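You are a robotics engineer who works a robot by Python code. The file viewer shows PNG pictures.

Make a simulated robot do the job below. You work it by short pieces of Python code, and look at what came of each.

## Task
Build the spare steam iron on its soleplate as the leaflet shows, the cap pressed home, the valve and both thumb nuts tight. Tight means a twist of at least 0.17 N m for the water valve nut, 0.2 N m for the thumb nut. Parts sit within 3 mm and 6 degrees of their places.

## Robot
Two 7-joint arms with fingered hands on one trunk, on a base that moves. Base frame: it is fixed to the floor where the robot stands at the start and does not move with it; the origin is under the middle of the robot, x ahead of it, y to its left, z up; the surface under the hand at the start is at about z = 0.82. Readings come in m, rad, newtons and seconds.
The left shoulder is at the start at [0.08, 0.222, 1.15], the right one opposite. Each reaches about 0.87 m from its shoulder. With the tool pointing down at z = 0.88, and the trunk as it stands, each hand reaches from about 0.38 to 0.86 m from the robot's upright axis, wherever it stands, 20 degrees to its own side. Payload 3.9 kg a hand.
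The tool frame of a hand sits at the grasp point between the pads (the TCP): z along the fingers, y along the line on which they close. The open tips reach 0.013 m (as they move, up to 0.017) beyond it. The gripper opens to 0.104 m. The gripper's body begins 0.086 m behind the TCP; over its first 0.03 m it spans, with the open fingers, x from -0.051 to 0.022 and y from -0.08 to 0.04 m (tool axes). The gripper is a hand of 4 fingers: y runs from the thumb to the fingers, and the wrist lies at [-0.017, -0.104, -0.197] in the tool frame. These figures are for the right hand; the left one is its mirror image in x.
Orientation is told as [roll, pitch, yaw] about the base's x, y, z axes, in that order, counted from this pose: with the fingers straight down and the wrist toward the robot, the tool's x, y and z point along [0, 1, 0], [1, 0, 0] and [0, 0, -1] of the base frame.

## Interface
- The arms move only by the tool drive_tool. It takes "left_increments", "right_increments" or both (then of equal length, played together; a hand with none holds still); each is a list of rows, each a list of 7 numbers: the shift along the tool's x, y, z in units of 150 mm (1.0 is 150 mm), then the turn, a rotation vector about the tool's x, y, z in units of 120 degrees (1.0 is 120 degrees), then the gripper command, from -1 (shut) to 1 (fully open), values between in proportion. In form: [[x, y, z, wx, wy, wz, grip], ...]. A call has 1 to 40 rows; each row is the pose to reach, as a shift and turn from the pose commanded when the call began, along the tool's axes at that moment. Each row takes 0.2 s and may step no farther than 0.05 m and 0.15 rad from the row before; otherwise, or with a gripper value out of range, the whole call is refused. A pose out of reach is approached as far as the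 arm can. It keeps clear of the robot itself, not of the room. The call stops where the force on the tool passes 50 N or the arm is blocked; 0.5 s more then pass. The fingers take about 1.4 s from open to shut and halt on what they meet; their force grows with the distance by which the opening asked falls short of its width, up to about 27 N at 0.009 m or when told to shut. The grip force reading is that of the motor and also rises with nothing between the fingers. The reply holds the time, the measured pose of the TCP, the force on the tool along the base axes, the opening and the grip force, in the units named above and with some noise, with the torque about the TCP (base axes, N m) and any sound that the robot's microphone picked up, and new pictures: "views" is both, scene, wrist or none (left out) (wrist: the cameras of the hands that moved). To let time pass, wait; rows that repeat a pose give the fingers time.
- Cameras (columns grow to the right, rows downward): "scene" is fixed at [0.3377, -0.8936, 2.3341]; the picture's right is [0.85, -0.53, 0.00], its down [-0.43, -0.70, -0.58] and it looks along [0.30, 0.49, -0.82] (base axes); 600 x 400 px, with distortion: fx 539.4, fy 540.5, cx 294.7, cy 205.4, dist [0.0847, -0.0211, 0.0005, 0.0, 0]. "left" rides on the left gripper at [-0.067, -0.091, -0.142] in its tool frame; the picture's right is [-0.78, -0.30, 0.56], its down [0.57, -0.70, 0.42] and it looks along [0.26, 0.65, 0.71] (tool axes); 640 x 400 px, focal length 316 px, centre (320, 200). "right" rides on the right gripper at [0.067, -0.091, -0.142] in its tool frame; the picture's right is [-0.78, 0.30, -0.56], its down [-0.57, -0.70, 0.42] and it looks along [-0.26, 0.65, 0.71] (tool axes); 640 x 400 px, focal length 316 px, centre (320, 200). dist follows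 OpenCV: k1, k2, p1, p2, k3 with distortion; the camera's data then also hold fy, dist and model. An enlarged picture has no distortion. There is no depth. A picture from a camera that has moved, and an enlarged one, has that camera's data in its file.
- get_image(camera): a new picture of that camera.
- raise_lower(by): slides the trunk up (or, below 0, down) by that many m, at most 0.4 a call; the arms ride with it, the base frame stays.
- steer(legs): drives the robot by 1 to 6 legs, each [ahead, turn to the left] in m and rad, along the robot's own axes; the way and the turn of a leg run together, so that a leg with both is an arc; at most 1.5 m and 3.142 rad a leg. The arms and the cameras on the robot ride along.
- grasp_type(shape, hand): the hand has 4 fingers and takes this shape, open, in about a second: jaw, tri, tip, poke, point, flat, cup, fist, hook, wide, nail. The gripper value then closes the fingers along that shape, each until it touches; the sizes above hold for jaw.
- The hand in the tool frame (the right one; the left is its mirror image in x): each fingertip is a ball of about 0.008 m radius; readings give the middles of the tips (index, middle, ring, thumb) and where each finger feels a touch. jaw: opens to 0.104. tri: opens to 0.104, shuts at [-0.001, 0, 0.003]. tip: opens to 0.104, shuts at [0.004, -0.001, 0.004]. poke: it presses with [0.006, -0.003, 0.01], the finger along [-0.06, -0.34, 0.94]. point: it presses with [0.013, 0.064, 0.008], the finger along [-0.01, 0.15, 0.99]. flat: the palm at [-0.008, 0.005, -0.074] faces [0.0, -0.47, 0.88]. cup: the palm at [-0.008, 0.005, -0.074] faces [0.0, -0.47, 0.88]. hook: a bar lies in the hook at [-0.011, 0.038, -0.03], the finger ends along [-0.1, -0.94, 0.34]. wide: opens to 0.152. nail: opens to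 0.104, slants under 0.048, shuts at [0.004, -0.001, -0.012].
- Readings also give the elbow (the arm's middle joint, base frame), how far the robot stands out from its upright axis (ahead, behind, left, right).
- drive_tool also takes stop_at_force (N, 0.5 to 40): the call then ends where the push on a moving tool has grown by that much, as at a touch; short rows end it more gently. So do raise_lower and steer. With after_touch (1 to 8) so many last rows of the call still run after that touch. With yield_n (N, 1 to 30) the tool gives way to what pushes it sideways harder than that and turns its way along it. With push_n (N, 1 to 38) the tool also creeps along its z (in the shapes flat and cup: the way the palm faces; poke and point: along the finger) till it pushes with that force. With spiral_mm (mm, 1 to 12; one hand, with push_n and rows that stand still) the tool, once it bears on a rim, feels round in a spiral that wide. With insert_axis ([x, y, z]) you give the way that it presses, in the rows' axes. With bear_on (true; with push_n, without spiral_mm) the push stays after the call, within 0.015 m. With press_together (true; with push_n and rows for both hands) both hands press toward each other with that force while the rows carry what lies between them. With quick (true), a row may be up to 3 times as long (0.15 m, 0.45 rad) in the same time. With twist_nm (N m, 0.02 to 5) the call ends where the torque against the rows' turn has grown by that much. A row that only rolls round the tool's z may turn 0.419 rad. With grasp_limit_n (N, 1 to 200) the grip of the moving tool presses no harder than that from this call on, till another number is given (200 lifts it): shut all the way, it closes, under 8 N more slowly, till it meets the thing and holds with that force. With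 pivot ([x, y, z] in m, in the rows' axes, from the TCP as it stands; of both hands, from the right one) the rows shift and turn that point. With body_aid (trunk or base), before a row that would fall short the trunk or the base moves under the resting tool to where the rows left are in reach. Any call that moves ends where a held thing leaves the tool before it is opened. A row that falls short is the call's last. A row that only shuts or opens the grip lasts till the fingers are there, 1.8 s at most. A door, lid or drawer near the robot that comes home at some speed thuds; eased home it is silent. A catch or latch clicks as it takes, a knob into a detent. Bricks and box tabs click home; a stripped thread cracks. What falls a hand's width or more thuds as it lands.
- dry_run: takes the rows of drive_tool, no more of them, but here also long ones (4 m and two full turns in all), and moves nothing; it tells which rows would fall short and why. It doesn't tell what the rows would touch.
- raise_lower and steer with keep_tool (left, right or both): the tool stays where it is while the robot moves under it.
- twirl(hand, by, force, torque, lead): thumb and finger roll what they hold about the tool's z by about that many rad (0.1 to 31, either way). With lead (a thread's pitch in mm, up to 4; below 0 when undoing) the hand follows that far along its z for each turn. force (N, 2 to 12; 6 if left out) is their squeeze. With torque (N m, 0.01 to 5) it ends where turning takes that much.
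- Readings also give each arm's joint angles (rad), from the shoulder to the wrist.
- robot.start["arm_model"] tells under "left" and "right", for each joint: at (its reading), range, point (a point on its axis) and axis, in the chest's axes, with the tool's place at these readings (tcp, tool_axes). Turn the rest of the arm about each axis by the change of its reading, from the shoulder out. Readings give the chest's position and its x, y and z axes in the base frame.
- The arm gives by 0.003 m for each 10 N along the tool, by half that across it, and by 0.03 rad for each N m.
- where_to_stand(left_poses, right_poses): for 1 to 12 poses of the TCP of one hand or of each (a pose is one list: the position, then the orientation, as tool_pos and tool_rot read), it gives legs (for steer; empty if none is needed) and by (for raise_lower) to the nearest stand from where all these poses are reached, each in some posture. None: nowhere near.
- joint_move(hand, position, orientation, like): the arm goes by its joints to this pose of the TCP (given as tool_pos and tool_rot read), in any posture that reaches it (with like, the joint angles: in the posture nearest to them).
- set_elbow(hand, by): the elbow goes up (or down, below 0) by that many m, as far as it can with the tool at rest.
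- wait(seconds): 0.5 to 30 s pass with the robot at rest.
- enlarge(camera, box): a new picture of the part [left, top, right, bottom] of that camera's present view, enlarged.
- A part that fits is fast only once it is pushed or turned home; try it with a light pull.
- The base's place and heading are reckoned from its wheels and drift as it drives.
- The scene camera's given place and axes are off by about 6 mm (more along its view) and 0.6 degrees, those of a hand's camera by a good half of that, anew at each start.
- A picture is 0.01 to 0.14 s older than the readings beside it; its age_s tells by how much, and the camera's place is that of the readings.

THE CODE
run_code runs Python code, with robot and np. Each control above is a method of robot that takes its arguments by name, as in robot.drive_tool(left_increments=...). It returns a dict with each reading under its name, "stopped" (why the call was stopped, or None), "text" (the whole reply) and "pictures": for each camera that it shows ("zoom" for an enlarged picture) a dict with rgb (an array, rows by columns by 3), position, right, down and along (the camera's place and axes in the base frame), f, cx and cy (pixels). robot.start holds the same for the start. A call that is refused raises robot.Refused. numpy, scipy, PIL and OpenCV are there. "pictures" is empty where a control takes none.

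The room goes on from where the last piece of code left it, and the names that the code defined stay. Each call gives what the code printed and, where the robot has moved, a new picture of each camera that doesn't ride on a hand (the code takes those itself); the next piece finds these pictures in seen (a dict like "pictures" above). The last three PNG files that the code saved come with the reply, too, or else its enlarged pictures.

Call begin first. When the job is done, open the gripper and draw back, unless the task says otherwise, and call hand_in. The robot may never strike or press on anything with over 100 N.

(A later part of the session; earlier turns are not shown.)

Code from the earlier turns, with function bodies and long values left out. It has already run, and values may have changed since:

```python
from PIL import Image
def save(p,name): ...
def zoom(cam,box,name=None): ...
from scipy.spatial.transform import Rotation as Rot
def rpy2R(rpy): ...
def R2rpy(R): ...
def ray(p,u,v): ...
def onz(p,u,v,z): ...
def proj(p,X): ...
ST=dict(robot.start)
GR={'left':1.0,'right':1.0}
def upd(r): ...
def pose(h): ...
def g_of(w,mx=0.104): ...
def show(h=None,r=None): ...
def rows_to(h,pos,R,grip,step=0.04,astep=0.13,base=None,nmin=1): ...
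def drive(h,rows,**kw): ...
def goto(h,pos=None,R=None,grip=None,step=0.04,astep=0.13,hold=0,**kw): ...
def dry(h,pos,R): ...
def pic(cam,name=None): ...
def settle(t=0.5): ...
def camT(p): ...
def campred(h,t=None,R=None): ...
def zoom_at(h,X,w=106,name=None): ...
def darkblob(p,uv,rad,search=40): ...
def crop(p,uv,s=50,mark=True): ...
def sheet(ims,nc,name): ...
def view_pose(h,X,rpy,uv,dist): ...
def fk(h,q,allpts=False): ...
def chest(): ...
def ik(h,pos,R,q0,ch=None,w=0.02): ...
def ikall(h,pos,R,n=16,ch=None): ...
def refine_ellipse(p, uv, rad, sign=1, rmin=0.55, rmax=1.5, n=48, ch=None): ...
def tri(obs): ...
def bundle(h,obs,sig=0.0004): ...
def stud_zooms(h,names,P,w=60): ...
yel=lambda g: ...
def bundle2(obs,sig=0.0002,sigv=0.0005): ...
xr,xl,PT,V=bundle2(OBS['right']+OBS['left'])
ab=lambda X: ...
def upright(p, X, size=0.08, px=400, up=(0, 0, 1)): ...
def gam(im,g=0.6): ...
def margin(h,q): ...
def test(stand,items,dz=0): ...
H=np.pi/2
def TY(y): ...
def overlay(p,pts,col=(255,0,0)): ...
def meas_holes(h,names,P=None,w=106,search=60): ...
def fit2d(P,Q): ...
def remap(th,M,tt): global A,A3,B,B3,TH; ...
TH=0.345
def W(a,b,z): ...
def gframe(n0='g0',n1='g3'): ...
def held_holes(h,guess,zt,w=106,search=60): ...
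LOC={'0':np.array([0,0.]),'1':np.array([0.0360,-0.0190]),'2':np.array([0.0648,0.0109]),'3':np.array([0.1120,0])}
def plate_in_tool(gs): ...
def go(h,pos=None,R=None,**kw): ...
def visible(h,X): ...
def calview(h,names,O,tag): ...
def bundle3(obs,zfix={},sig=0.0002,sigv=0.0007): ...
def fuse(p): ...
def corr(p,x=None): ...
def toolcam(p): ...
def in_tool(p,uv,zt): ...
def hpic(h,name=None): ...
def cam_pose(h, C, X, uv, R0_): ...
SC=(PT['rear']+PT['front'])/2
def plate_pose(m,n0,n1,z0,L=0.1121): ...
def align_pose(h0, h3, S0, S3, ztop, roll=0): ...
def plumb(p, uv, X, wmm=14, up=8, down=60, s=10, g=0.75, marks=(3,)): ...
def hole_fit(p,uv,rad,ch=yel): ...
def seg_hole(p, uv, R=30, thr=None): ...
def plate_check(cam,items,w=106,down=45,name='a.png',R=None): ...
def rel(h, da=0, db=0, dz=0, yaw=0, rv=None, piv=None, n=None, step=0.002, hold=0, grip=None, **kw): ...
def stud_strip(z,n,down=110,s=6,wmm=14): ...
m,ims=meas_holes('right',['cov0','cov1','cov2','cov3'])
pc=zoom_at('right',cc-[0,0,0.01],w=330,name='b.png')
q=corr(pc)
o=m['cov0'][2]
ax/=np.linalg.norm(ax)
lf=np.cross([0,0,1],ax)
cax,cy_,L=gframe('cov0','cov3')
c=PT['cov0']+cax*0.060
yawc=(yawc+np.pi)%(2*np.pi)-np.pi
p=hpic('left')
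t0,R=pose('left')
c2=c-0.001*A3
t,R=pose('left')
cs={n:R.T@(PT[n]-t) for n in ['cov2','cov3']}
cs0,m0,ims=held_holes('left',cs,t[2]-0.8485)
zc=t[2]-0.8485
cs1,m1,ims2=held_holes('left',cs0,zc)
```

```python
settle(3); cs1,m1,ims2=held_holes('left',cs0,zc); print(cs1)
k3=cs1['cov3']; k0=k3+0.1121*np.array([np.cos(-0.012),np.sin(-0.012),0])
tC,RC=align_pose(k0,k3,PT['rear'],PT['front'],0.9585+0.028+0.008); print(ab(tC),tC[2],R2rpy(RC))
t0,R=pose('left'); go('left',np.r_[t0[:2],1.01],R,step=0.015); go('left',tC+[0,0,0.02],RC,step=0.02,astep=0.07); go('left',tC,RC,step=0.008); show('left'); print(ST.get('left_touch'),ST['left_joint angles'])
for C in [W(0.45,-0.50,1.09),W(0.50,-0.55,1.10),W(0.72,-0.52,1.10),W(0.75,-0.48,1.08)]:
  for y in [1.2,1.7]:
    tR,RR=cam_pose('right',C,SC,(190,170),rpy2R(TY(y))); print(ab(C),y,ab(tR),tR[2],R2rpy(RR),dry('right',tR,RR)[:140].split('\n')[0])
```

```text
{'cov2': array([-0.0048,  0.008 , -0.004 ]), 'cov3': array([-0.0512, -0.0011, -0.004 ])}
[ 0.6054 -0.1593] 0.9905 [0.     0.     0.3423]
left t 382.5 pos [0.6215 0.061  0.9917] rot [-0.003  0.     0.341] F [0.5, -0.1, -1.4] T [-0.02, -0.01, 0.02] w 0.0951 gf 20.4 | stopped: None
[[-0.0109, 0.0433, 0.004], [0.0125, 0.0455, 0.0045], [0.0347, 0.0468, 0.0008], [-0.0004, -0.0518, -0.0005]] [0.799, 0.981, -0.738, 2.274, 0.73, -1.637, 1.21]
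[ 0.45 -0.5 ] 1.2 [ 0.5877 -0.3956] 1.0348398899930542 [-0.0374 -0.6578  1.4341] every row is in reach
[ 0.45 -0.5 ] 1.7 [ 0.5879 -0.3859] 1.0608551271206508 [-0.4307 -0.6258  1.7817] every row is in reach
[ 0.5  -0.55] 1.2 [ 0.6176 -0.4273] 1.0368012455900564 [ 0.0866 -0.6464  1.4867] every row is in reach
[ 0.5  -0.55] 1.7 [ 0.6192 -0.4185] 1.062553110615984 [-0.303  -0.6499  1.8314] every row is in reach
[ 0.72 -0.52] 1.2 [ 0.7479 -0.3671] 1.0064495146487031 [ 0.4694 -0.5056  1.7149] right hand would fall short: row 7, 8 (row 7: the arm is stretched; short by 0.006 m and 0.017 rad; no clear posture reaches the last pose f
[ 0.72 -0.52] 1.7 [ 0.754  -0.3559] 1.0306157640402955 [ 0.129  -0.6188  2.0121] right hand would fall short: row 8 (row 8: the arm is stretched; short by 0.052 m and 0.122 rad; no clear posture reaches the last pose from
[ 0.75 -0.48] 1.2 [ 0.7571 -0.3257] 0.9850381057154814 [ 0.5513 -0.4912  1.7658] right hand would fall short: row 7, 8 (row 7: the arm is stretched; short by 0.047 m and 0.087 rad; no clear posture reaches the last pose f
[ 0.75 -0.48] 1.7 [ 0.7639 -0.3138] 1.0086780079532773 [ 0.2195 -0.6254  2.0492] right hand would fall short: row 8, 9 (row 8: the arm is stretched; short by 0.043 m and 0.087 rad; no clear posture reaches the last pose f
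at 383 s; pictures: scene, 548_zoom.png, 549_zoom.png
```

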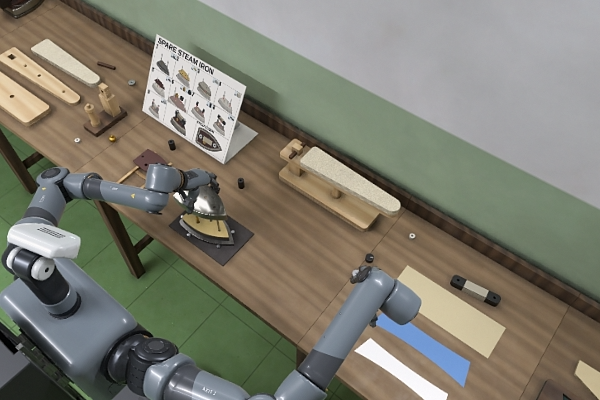

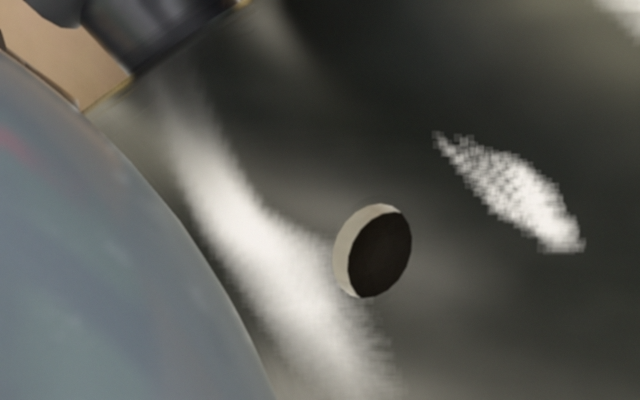

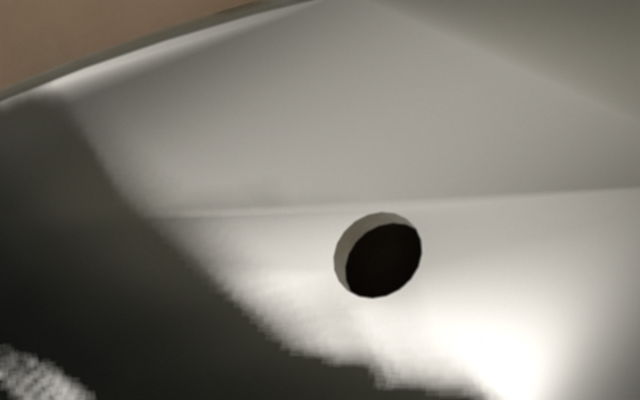

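```python
cs2,m2,ims2=held_holes('left',cs0,zc); print(cs2)
tR,RR=cam_pose('right',W(0.49,-0.54,1.09),SC,(190,170),rpy2R(TY(1.4))); go('right',tR,RR); settle(); show(); print(ST.get('left_touch'))
cs2,m2,ims2=held_holes('left',cs0,zc); print(cs2)
z=zoom_at('right',SC,w=160,name='a.png'); hpic('left','b.png')
```

```text
{}
STOPPED: stopped in row 1 (left hand): the held thing left the tool; the commanded pose is now the measured one
left t 387.2 pos [0.6226 0.0598 0.9925] rot [-0.003  0.     0.341] F [-0.7, 0.1, 0.0] T [0.01, 0.02, -0.03] w 0.0021 gf 0.0 | stopped: None
right t 387.2 pos [ 0.803  -0.5044  1.1008] rot [0.004 0.007 1.247] F [-0.3, -0.1, -0.3] T [0.01, 0.0, 0.02] w 0.0963 gf 0.1 | stopped: None
[[-0.0109, 0.0433, 0.004], [0.0125, 0.0455, 0.0045], [0.0347, 0.0468, 0.0008], [-0.0004, -0.0518, -0.0005]]
{'cov2': array([-0.0087,  0.0015, -0.004 ]), 'cov3': array([-0.0539, -0.0055, -0.004 ])}
at 388 s; pictures: scene, a.png, b.png
```

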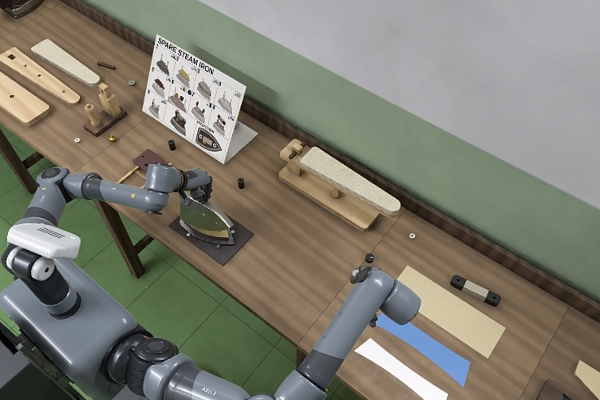

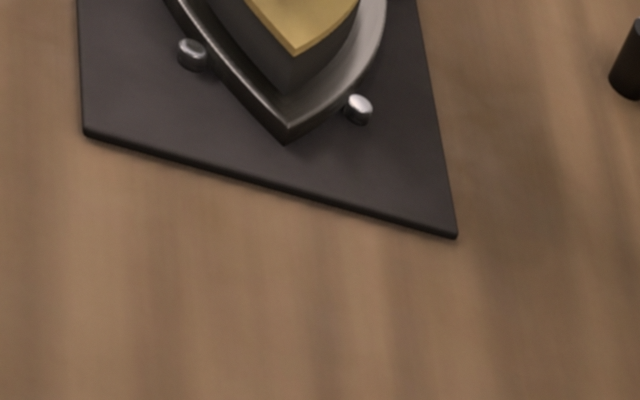

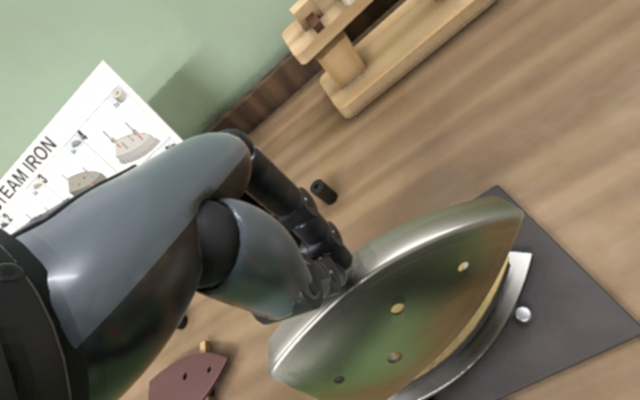

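```python
def upd(r):
    for k in ['left_touch','right_touch']: ST.pop(k,None)
    for k,v in r.items():
        if k!='pictures': ST[k]=v
    return r
settle(); print(ST['text'])
go('right',tR,RR,step=0.02,astep=0.07); settle(); show()
z=zoom_at('right',SC-[0,0,0.02],w=200,name='a.png'); zc_=z; zoom('scene',[165,170,265,260],'b.png'); hpic('left','c.png')
```

```text
time: 390.9
left_tool_pos: [0.6225, 0.0599, 0.9926]
left_tool_rot: [-0.003, 0.0, 0.341]
left_ft_force: [1.2, 0.3, -0.9]
left_mean force: [0.25, 0.25, -0.11]
left_torque: [-0.02, 0.02, 0.0]
left_grip_width: 0.0002
left_finger_force: 20.2
left_shape: wide
left_fingertips: [[-0.0071, 0.003, 0.0041], [0.01, 0.0022, 0.0025], [0.0304, 0.0053, 0.0003], [0.0015, -0.004, 0.0026]]
left_joint angles: [0.803, 0.981, -0.738, 2.272, 0.733, -1.637, 1.21]
left_elbow: [0.2704, 0.263, 1.0697]
right_tool_pos: [0.8029, -0.5043, 1.101]
right_tool_rot: [0.004, 0.007, 1.247]
right_ft_force: [0.1, 0.1, 0.2]
right_mean force: [0.03, 0.05, -0.02]
right_torque: [0.01, -0.02, 0.0]
right_grip_width: 0.0963
right_finger_force: 0.1
right_shape: jaw
right_fingertips: [[0.0118, 0.0595, 0.0026], [-0.0108, 0.0599, 0.0041], [-0.0349, 0.0592, 0.0003], [0.0003, -0.0605, 0.0011]]
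right_joint angles: [0.948, 1.723, -0.674, 1.447, 2.246, -1.414, -0.852]
right_elbow: [0.4428, -0.6527, 1.2333]
trunk travel left (down, up): [-0.609, 0.331]
robot x, y, heading: [0.1465, -0.2243, 0.319]
stands out: [0.614, 0.242, 0.498, 0.61]
chest position: [0.1481, -0.2246, 1.1557]
chest axes: [[0.9501, 0.3119, -0.0002], [-0.3119, 0.9501, 0.0001], [0.0002, 0.0, 1.0]]
left t 395.7 pos [0.6217 0.0605 0.9918] rot [-0.003  0.     0.341] F [0.0, -0.2, 0.4] T [0.03, -0.03, -0.01] w 0.0002 gf 19.2 | stopped: None
right t 395.7 pos [ 0.7195 -0.1739  1.0417] rot [-0.087 -0.68   1.615] F [-0.6, -0.3, 1.1] T [-0.02, -0.03, -0.01] w 0.0963 gf 0.2 | stopped: None
at 397 s; pictures: scene, a.png, b.png, c.png
```

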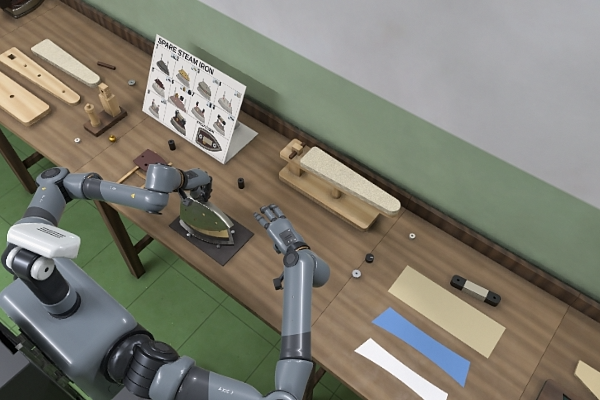

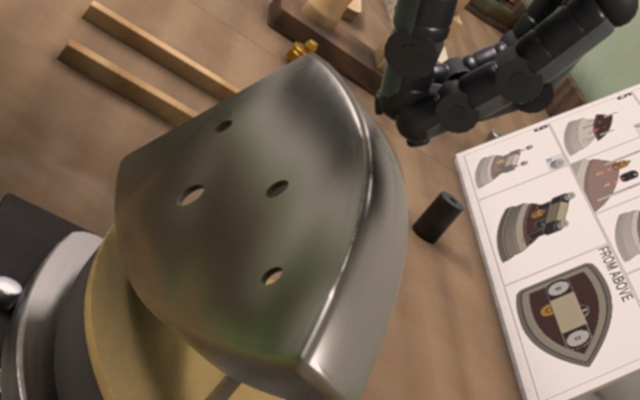

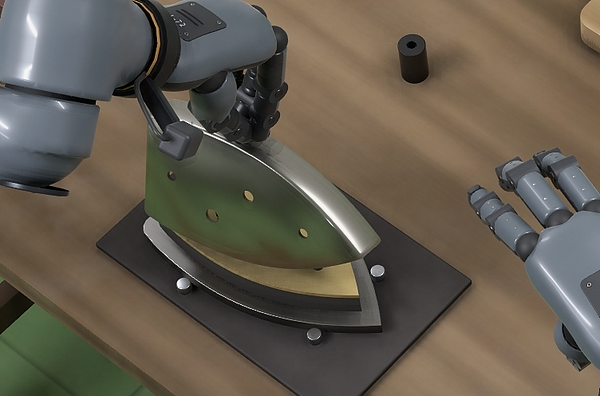

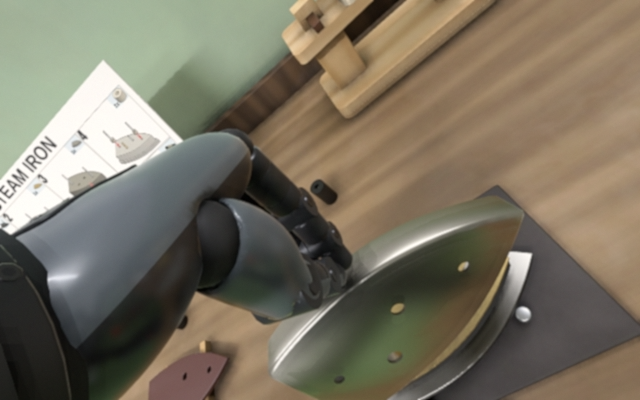

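```python
zl=zoom('left',[300,220,540,400],'a.png'); zl['hand']='left'; zl['tcp']=pose('left')
pl=hpic('left')
ql=corr(pl); qr=corr(zc_)
cl={'0':(339,380),'1':(394,357),'2':(398,308),'3':(463,266)}; cr={'0':(224,126),'1':(192,195),'2':(277,188),'3':(272,276)}
HP={}
for k in cl: HP[k],e=tri([(ql,cl[k]),(qr,cr[k])]); print(k,ab(HP[k]),HP[k][2],e*1000)
def fit3d(P,Q):
    P=np.array(P);Q=np.array(Q); R=Rot.align_vectors(Q-Q.mean(0),P-P.mean(0))[0].as_matrix(); t=Q.mean(0)-R@P.mean(0); return R,t,Q-(P@R.T+t)
Rcv,tcv,res=fit3d([np.r_[LOC[k],0] for k in HP],list(HP.values())); print(res*1000)
TB=np.stack([A3,B3,[0,0,1]],1); print(TB.T@Rcv, ab(tcv),tcv[2])
HW=np.array([[-0.0205,0.042],[0,0.0465],[0.016,0.0485],[0.03,0.049],[0.045,0.0488],[0.0625,0.047],[0.0757,0.0443],[0.0925,0.039],[0.104,0.035],[0.13,0.0215],[0.146,0.0105],[0.159,0]])
out=np.r_[HW,HW[::-1]*[1,-1]]
pts=[tcv+Rcv@np.r_[o,z] for o in out for z in (0,-0.028)]
Image.fromarray(overlay(zc_,pts+[PT['rear'],PT['front']])).save('b.png'); Image.fromarray(overlay(pl,pts)).save('c.png')
for n in ['rear','front']: print(n,Rcv.T@(PT[n]-tcv))
```

```text
0 [ 0.5684 -0.1082] 0.9270837157082658 [0.2385 0.2385]
1 [ 0.5682 -0.1454] 0.9111967059802276 [0.2537 0.2537]
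2 [ 0.5839 -0.1716] 0.9412218370973463 [0.7588 0.7588]
3 [ 0.5885 -0.2185] 0.9328943991866432 [0.7661 0.7661]
[[-0.0925  0.1732 -0.2311]
 [-0.3593  0.3605 -0.1836]
 [ 0.407  -0.59    0.4679]
 [ 0.0448  0.0564 -0.0532]]
[[ 0.178   0.3402 -0.9233]
 [-0.9827  0.1094 -0.1491]
 [ 0.0503  0.934   0.3538]] [ 0.5685 -0.1084] 0.9273148545821984
rear [-0.002   0.0422 -0.023 ]
front [ 0.108   0.0299 -0.0062]
at 399 s; pictures: a.png, b.png, c.png
```

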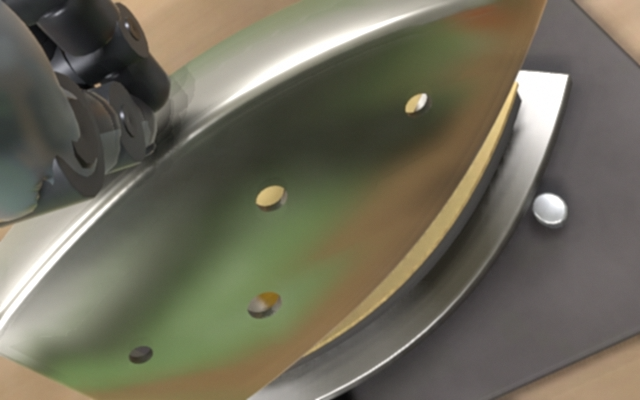

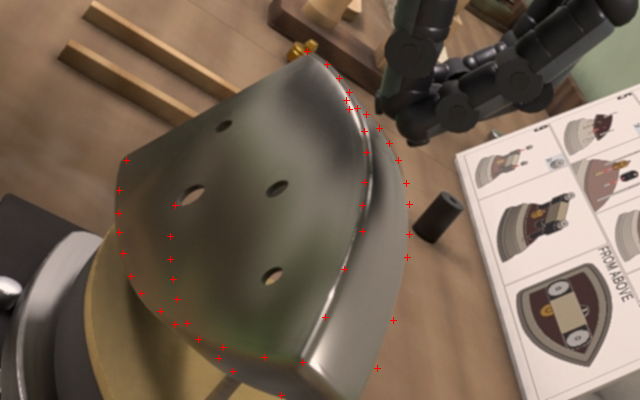

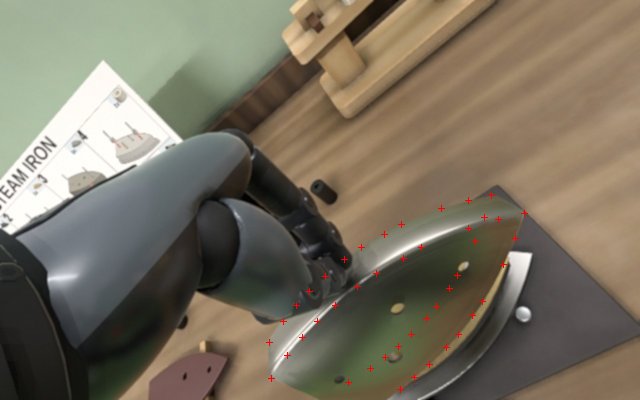

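```python
rel('left',0,0,90,step=0.015); drive('left',[[0,0,0,0,0,0,0.4]]); show('left'); print(ST['left_fingertips'])
print('valve top local',Rcv.T@(PT['valve']-tcv),'shaft',Rcv.T@(PT['shaft']-tcv))
# left tool axes in the cover's frame: x=-X, y=+Y, z=-Z
Rgl=np.diag([-1.,1,-1]); Rg=Rcv@Rgl; tg=tcv+Rcv@np.array([0.074,0,-0.009])
print(ab(tg),tg[2],R2rpy(Rg))
pre=tg-Rg[:,2]*0.06
for q in ikall('left',pre,Rg,20): 
    c,Rc=chest(); P=fk('left',q,True)[2]@Rc.T+c; print(q.round(2),margin('left',q).min().round(2),'elbow',ab(P[3]),P[3][2].round(3),'wrist',ab(P[5]),P[5][2].round(3))
print(dry('left',pre,Rg)); print(robot.where_to_stand(left_poses=[list(map(float,np.r_[pre,R2rpy(Rg)])),list(map(float,np.r_[tg,R2rpy(Rg)]))])['text'])
```

```text
left t 404.1 pos [0.6222 0.0616 1.0823] rot [-0.003  0.     0.341] F [-0.3, -0.4, 0.4] T [0.0, 0.0, -0.01] w 0.1049 gf 0.0 | stopped: None
[[-0.0115, 0.0599, 0.0027], [0.0114, 0.0605, 0.0033], [0.0351, 0.06, -0.0003], [0.0, -0.0611, 0.0016]]
valve top local [ 0.0268 -0.0289 -0.023 ] shaft [ 0.0604 -0.0229 -0.0466]
[ 0.5899 -0.1798] 0.9278519743527457 [-0.1412 -1.2053  0.6667]
[-0.32  0.34 -0.79  2.39  1.5   0.94 -1.76] 0.12 elbow [0.0656 0.0346] 0.886 wrist [ 0.3146 -0.213 ] 0.92
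[-0.11  0.49 -0.88  2.02 -1.66 -1.17  1.75] 0.49 elbow [0.1299 0.0736] 0.891 wrist [ 0.3146 -0.213 ] 0.92
[ 2.38 -0.39 -2.57  2.35  1.21 -1.83 -2.62] 0.0 elbow [ 0.3093 -0.287 ] 1.265 wrist [ 0.3145 -0.2131] 0.92
every row is in reach
left fingertips at the last pose, as now bent (base frame): [[0.592, 0.012, 1.004], [0.581, 0.032, 1.004], [0.566, 0.051, 1.003], [0.551, -0.005, 0.892]]
legs: []
by: 0.0
at 406 s; pictures: scene
```

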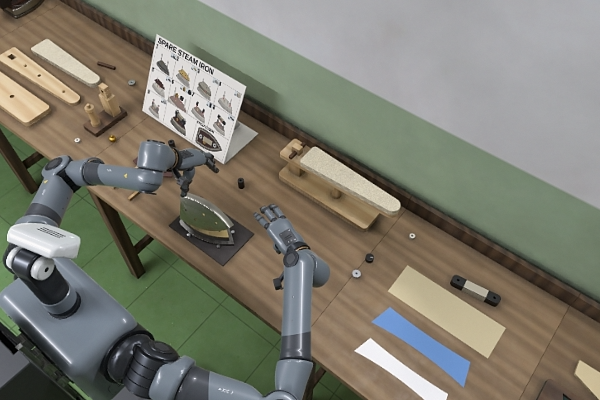

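```python
tg=tcv+Rcv@np.array([0.074,0.004,-0.009]); pre=tg-Rg[:,2]*0.06
go('left',np.r_[pre[:2],1.08],Rg,step=0.02,astep=0.08); show('left'); print(ST['left_joint angles'],ST['left_elbow'])
go('left',pre+[0,0,0.04],Rg,step=0.015); go('left',pre,Rg,step=0.008,stop_at_force=4); settle(); show('left'); print(ST['left_joint angles'],ST['left_elbow'])
print(dry('left',tg,Rg)[:200])
pl=hpic('left'); Image.fromarray(overlay(pl,pts+list(HP.values()))).save('a.png'); z=zoom_at('right',tg-0.02*A3,w=200); Image.fromarray(overlay(z,pts)).save('b.png')
```

```text
left t 412.0 pos [0.5671 0.0086 1.0811] rot [-0.126 -1.21   0.652] F [0.8, -0.2, 0.6] T [0.02, -0.03, 0.02] w 0.1048 gf 0.0 | stopped: None
[0.466, 0.738, -1.14, 2.332, -1.15, -1.634, 1.428] [0.2317, 0.2097, 0.9614]
left t 416.7 pos [0.5684 0.0119 0.9519] rot [-0.145 -1.204  0.67 ] F [-0.4, 0.3, 0.6] T [0.0, 0.0, -0.03] w 0.1048 gf 0.1 | stopped: None
[0.346, 0.754, -1.276, 2.049, -1.318, -1.616, 1.784] [0.1929, 0.2049, 0.9453]
every row is in reach
left fingertips at the last pose, as now bent (base frame): [[0.642, 0.042, 0.986], [0.631, 0.062, 0.986], [0.616, 0.081, 0.985], [0.6, 0.024, 0.874]]
at 417 s; pictures: scene, a.png, b.png
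```

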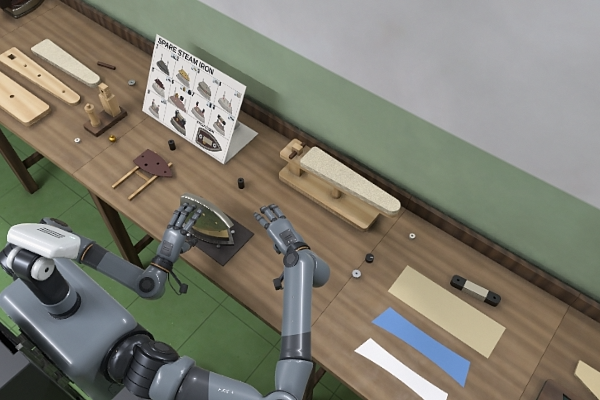

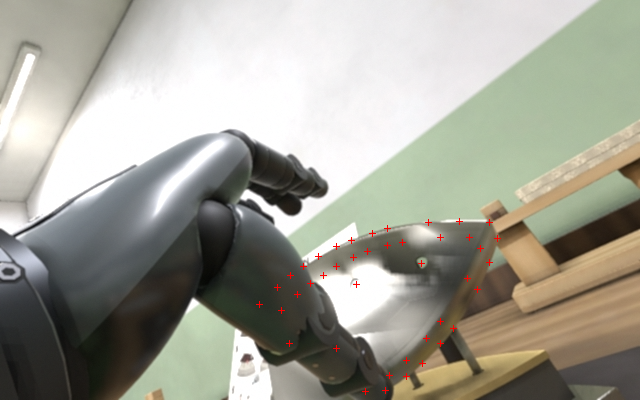

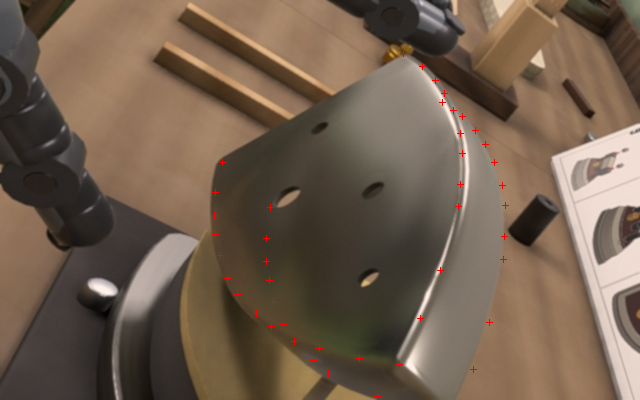

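```python
def tz(h,mm,step=0.002,x=0,y=0,**kw):
    t,R=pose(h); d=R@np.array([x,y,mm]); return rel(h,d@A3,d@B3,d[2],step=step,**kw)
tz('left',45,step=0.003,stop_at_force=2.5); settle(); show('left'); print(ST.get('left_touch'))
t,R=pose('left'); print([Rcv.T@(t+R@np.array(f)-tcv) for f in ST['left_fingertips']],[(t+R@np.array(f))[2] for f in ST['left_fingertips']])
z=zoom_at('right',tg-0.005*A3,w=200); save({'rgb':gam(z['rgb'],0.8)},'b.png'); hpic('left','a.png')
```

```text
left t 423.3 pos [0.6055 0.0323 0.9356] rot [-0.146 -1.204  0.67 ] F [-0.3, 0.1, 0.6] T [-0.04, 0.03, 0.01] w 0.1048 gf 0.1 | stopped: None
None
[array([0.0843, 0.0625, 0.0012]), array([0.0616, 0.0639, 0.0007]), array([0.0379, 0.0633, 0.0043]), array([ 0.0732, -0.0577,  0.0026])] [np.float64(0.9903648215614105), np.float64(0.9903099468376619), np.float64(0.9898840105511818), np.float64(0.8779966094276576)]
at 424 s; pictures: scene, b.png, a.png
```

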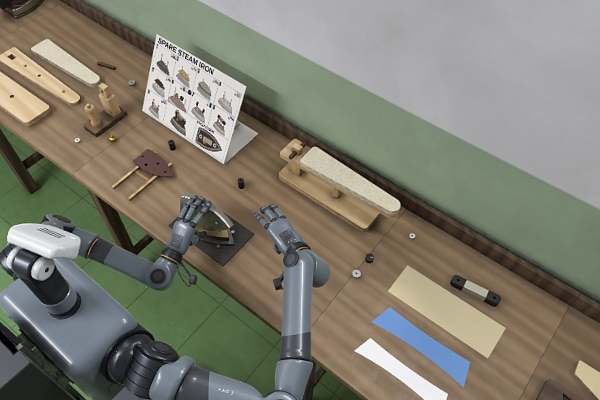

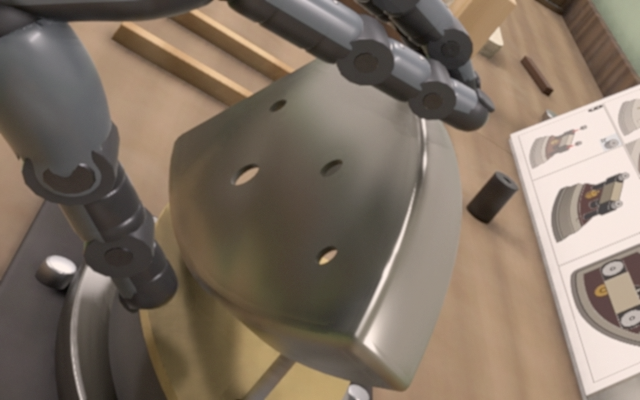

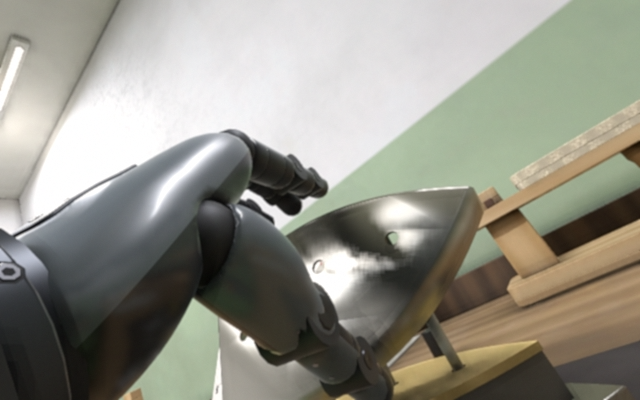

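```python
r=tz('left',17,step=0.0015,stop_at_force=2.5); settle(); show('left'); print(ST.get('left_touch'))
t,R=pose('left'); print([Rcv.T@(t+R@np.array(f)-tcv) for f in ST['left_fingertips']],[(t+R@np.array(f))[2] for f in ST['left_fingertips']])
z=zoom_at('right',tg-0.005*A3,w=200); save({'rgb':gam(z['rgb'],0.8)},'b.png'); hpic('left','a.png')
```

```text
STOPPED: stopped in row 12 (left hand): the force on the tool changed by as much as was asked; the commanded pose now lies on the
left t 429.8 pos [0.6168 0.0383 0.9303] rot [-0.146 -1.204  0.67 ] F [-1.1, -0.6, 0.3] T [-0.02, -0.03, -0.04] w 0.1047 gf 0.0 | stopped: None
[None, None, None, [-0.0021, -0.0622, 0.0]]
[array([ 0.0847,  0.062 , -0.0126]), array([ 0.062 ,  0.0634, -0.0131]), array([ 0.0383,  0.0629, -0.0096]), array([ 0.0736, -0.0592, -0.0103])] [np.float64(0.9850648215614105), np.float64(0.985009946837662), np.float64(0.9845840105511818), np.float64(0.8721231569895311)]
at 430 s; pictures: scene, b.png, a.png
```

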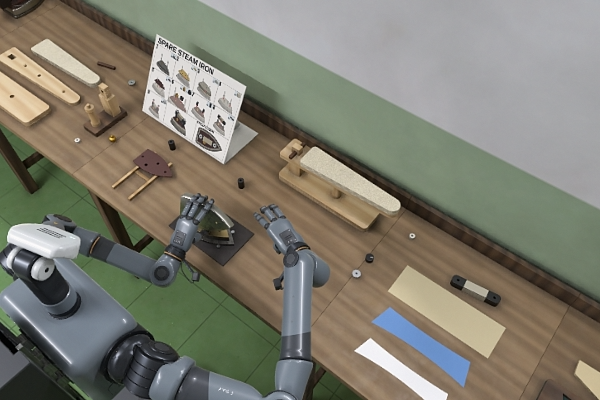

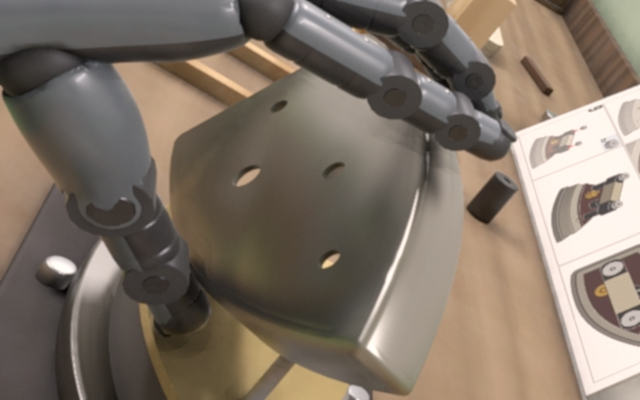

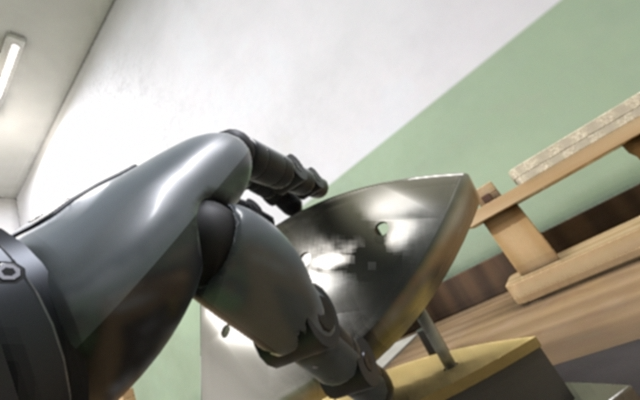

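```python
r=tz('left',3,y=3,step=0.0015,stop_at_force=3); show('left')
r=drive('left',[[0,0,0,0,0,0,-1]]*2,grasp_limit_n=7); settle(); show('left'); print(ST.get('left_touch'),ST['left_fingertips'])
z=zoom_at('right',tg-0.005*A3,w=200); save({'rgb':gam(z['rgb'],0.8)},'b.png'); hpic('left','a.png')
```

```text
STOPPED: stopped in row 3 (left hand): the force on the tool changed by as much as was asked; the commanded pose now lies on the 
left t 433.5 pos [0.6185 0.0396 0.9301] rot [-0.146 -1.204  0.67 ] F [0.3, -0.1, -0.6] T [0.01, -0.03, -0.01] w 0.1062 gf 0.0 | stopped: stopped in row 3 (left hand): the force on the tool changed by as much as was asked; the commanded pose now lies on the row's line, as far along as the tool got
left t 436.1 pos [0.6186 0.0392 0.9305] rot [-0.148 -1.206  0.673] F [0.4, -0.1, 0.8] T [-0.02, 0.0, -0.01] w 0.0834 gf 7.1 | stopped: None
[[-0.009, 0.0381, 0.0027], [0.0118, 0.0432, 0.004], None, [0.001, -0.0491, -0.0119]] [[-0.0115, 0.044, 0.0043], [0.0106, 0.0493, 0.0049], [0.034, 0.0528, 0.0009], [0.0006, -0.0578, 0.002]]
at 437 s; pictures: scene, b.png, a.png
```

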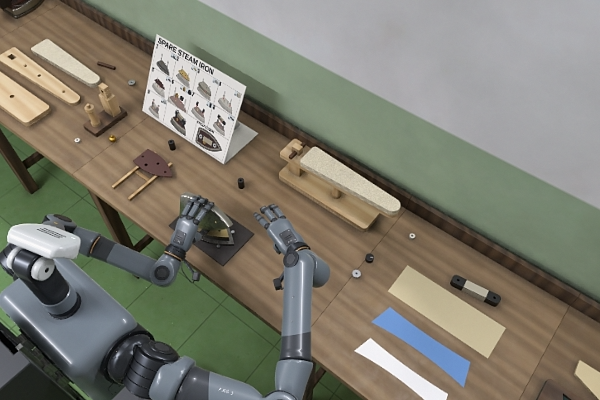

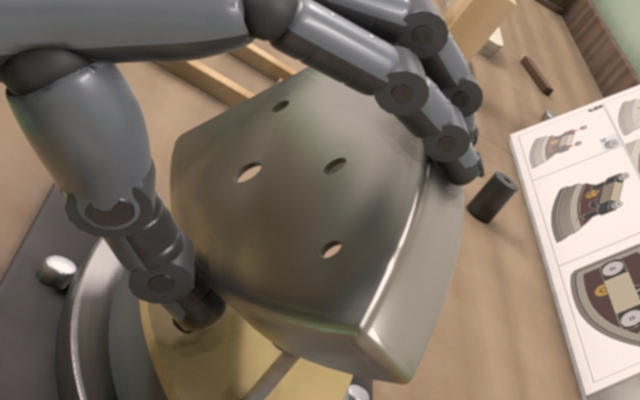

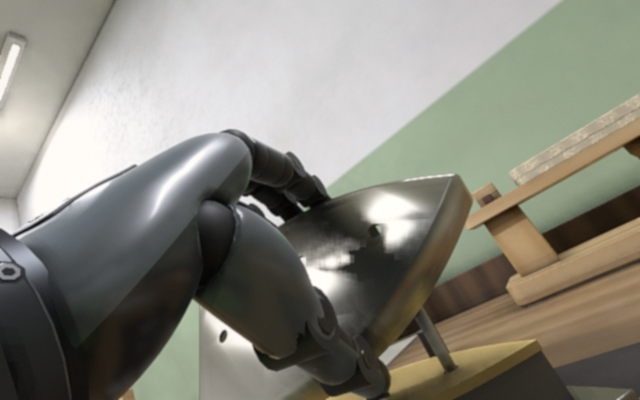

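```python
r=drive('left',[[0,0,0,0,0,0,-1]]*2,grasp_limit_n=12); print(ST.get('left_touch'),ST['left_finger_force'])
rel('left',0,0,4,step=0.002,stop_at_force=5); show('left')
r=tz('left',-30,step=0.003,stop_at_force=4); show('left'); print(ST.get('left_touch'))
z=zoom_at('right',tg-0.005*A3,w=200); save({'rgb':gam(z['rgb'],0.8)},'b.png'); hpic('left','a.png')
```

```text
[[-0.0092, 0.0377, 0.0043], [0.0115, 0.0417, 0.0033], [0.0339, 0.0459, -0.0001], [0.0014, -0.0492, -0.0119]] 11.8
left t 440.3 pos [0.6166 0.0382 0.9335] rot [-0.154 -1.196  0.681] F [-1.1, -2.0, -1.0] T [-0.12, 0.01, 0.05] w 0.0864 gf 11.7 | stopped: None
left t 442.8 pos [0.5927 0.0253 0.9459] rot [-0.154 -1.2    0.679] F [0.0, -0.1, -1.9] T [-0.02, -0.04, 0.04] w 0.0903 gf 11.8 | stopped: None
[[-0.0093, 0.0357, 0.0039], [0.0112, 0.0401, 0.0037], [0.034, 0.0434, -0.0005], [0.0011, -0.0508, -0.011]]
at 443 s; pictures: scene, b.png, a.png
```

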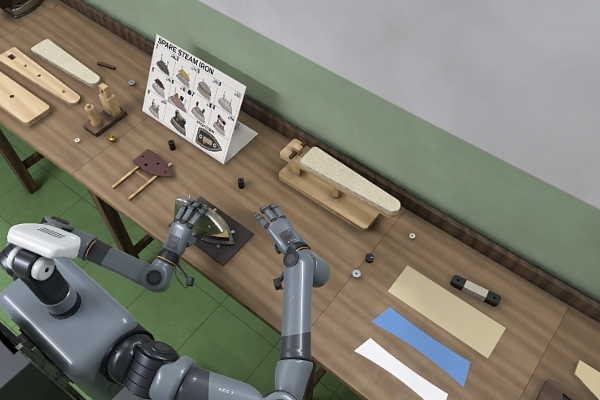

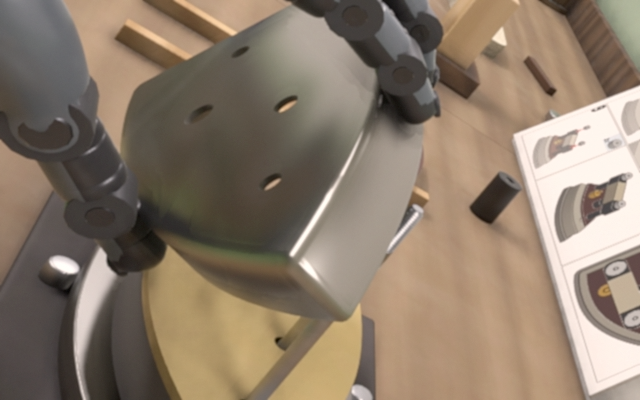

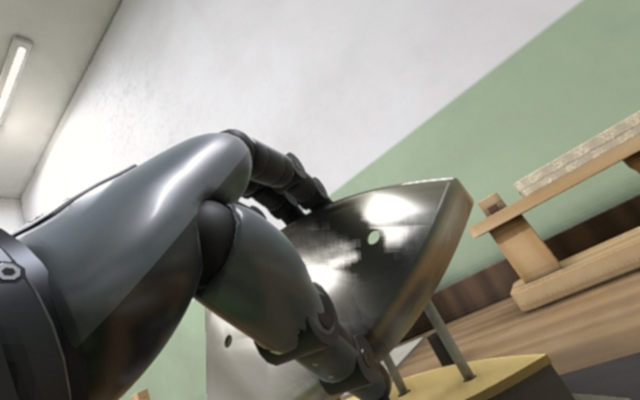

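```python
rel('left',0,0,90,step=0.012,stop_at_force=6); print(ST.get('left_touch'))
t,R=pose('left'); Rl_=rpy2R(TY(0))
go('left',W(0.60,-0.175,1.035),Rl_,step=0.015,astep=0.09); print(ST.get('left_touch'))
go('left',W(0.606,-0.173,0.995),Rl_,step=0.012); show('left'); print(ST.get('left_touch'),ST['left_joint angles'])
pl=hpic('left','a.png'); zr=zoom_at('right',W(0.604,-0.155,0.985),w=160,name='b.png')
```

```text
STOPPED: stopped in row 4 (left hand): the held thing left the tool; the commanded pose is now the measured one
None
None
left t 452.4 pos [0.6287 0.0507 0.9918] rot [-0.001  0.002  0.354] F [-0.6, -0.2, -1.0] T [-0.01, 0.03, 0.0] w 0.0002 gf 12.0 | stopped: None
None [0.677, 0.681, -0.592, 2.21, 0.511, -1.822, 1.03]
at 453 s; pictures: scene, a.png, b.png
```

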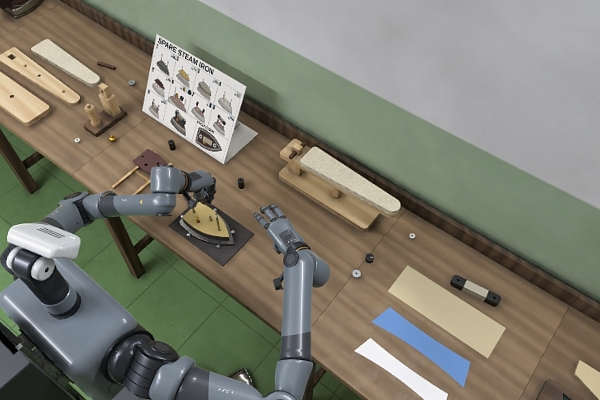

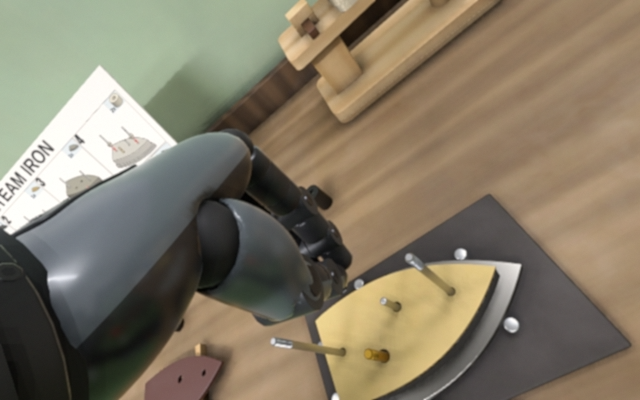

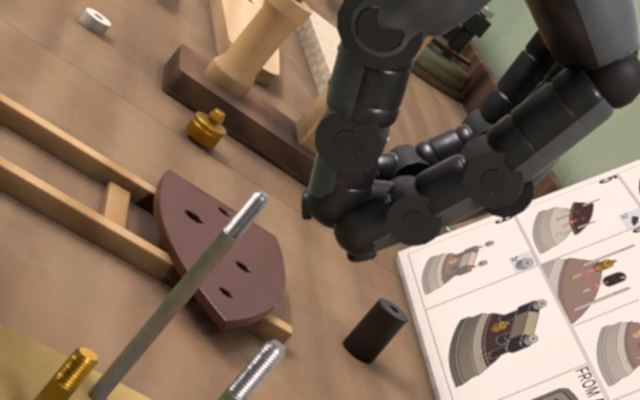

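```python
rel('left',0,0,90,step=0.02)
z=zoom('scene',[190,333,290,400],'a.png'); X=onz(z,300,270,0.02); print(X,ab(X)); print(ST['robot x, y, heading'],ab(np.array(ST['robot x, y, heading'])))
zoom('scene',[150,160,300,280],'b.png')
```

```text
[ 0.5239 -0.1509  0.02  ] [ 0.4386 -0.3239]
[0.1465, -0.2243, 0.319] [ 0.0592 -0.2613]
at 457 s; pictures: scene, a.png, b.png
```

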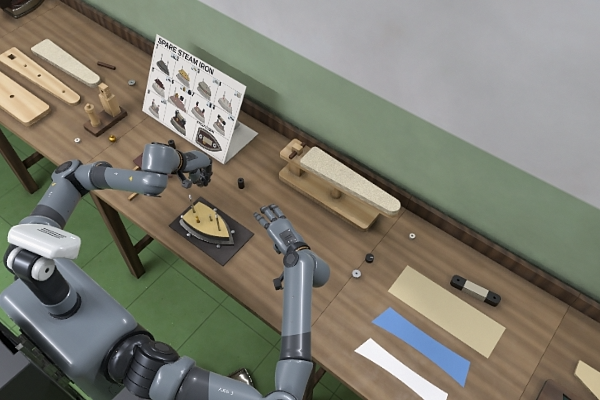

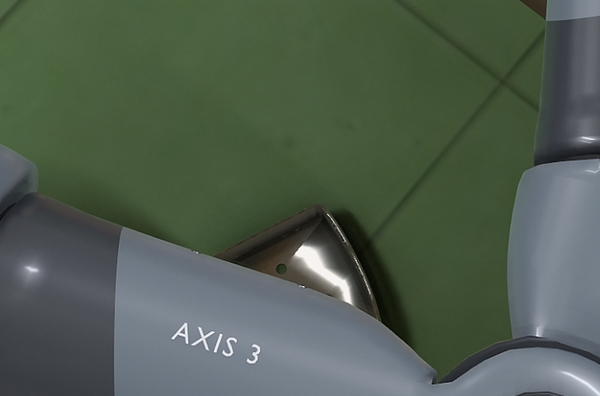

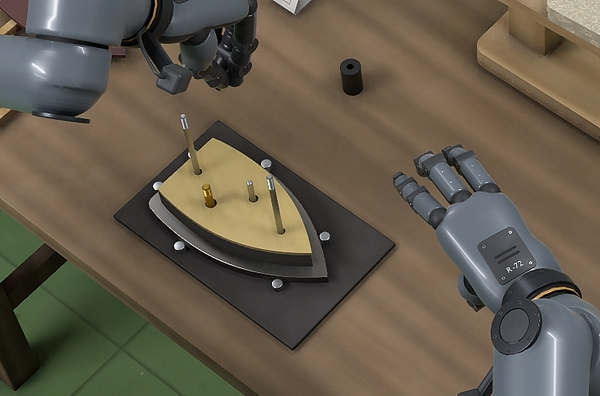

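```python
drive('left',[[0,0,0,0,0,0,1.0]],grasp_limit_n=200); upd(robot.grasp_type(shape='jaw',hand='left')); GR['left']=1.0
go('left',W(0.55,0.05,1.12),TY(0))
go('right',W(0.55,-0.55,1.05),TY(1.4)); go('right',W(0.45,-0.55,1.05),TY(1.57)); settle()
CF=W(0.41,-0.33,0.0)
hpic('right','a.png'); zf=zoom_at('right',CF,w=106,name='b.png')
for y in [2.2,2.5]: print(dry('right',W(0.40,-0.75,1.1),TY(y))[:200])
print(dry('left',W(0.2,0.40,1.15),TY(2.2))[:200])
```

```text
every row is in reach
right fingertips at the last pose, as now bent (base frame): [[0.58, -0.541, 1.097], [0.592, -0.521, 1.096], [0.606, -0.502, 1.1], [0.686, -0.597, 1.099]]
every row is in reach
right fingertips at the last pose, as now bent (base frame): [[0.576, -0.559, 1.097], [0.582, -0.536, 1.096], [0.589, -0.514, 1.1], [0.694, -0.581, 1.099]]
left hand would fall short: row 9, 10, 11 (row 9: joint 1, 6 at its end (1 is at the shoulder); short by 0.045 m and 0.209 rad; another posture of the arm reaches the last pose; with body_aid the robo
at 468 s; pictures: scene, a.png, b.png
```

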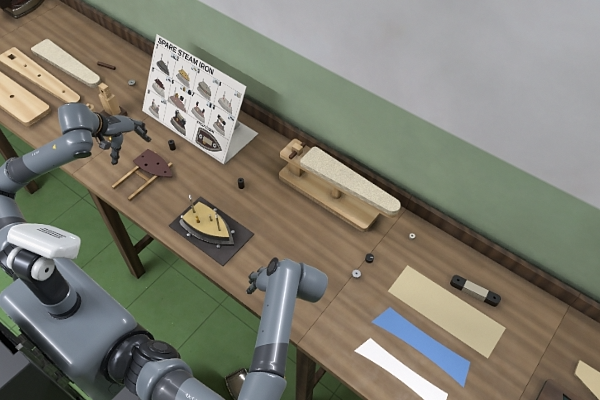

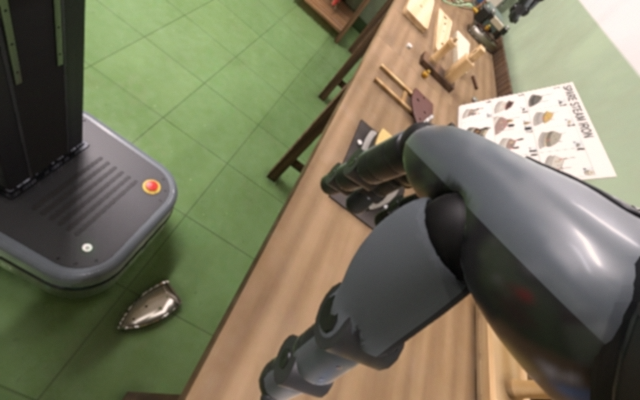

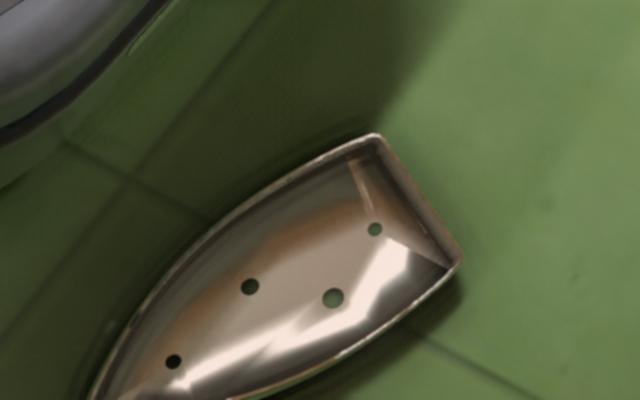

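```python
q=corr(zf)
for n,uv in zip(['cov0','cov1','cov2','cov3'],[(375,229),(333,298),(250,287),(173,362)]): PT[n]=onz(q,*uv,0.003); print(n,ab(PT[n]))
go('right',W(0.40,-0.75,1.1),TY(2.5)); settle(); pb=hpic('right','a.png'); q=corr(pb)
Image.fromarray(overlay(pb,[W(a,b,0) for a in np.arange(-0.8,0.41,0.2) for b in (-0.55,0.0)])).save('a.png')
```

```text
cov0 [ 0.4443 -0.3314]
cov1 [ 0.4467 -0.3721]
cov2 [ 0.4076 -0.3864]
cov3 [ 0.3981 -0.4338]
OFF by 0.04122459045135397 0.18377517553428416 urn about the tool's z of: [1.92, 0.0]
trunk travel left (down, up): [-0.609, 0.331]
robot x, y, heading: [0.1465, -0.2243, 0.319]
stands out: [0.553, 0.242, 0.579, 0.577]
chest position: [0.1479, -0.2244, 1.1561]
chest axes: [[0.9501, 0.3119, -0.0002], [-0.3119, 0.9501, 0.0], [0.0002, 0.0001, 1.0]]
at 473 s; pictures: scene, a.png
```

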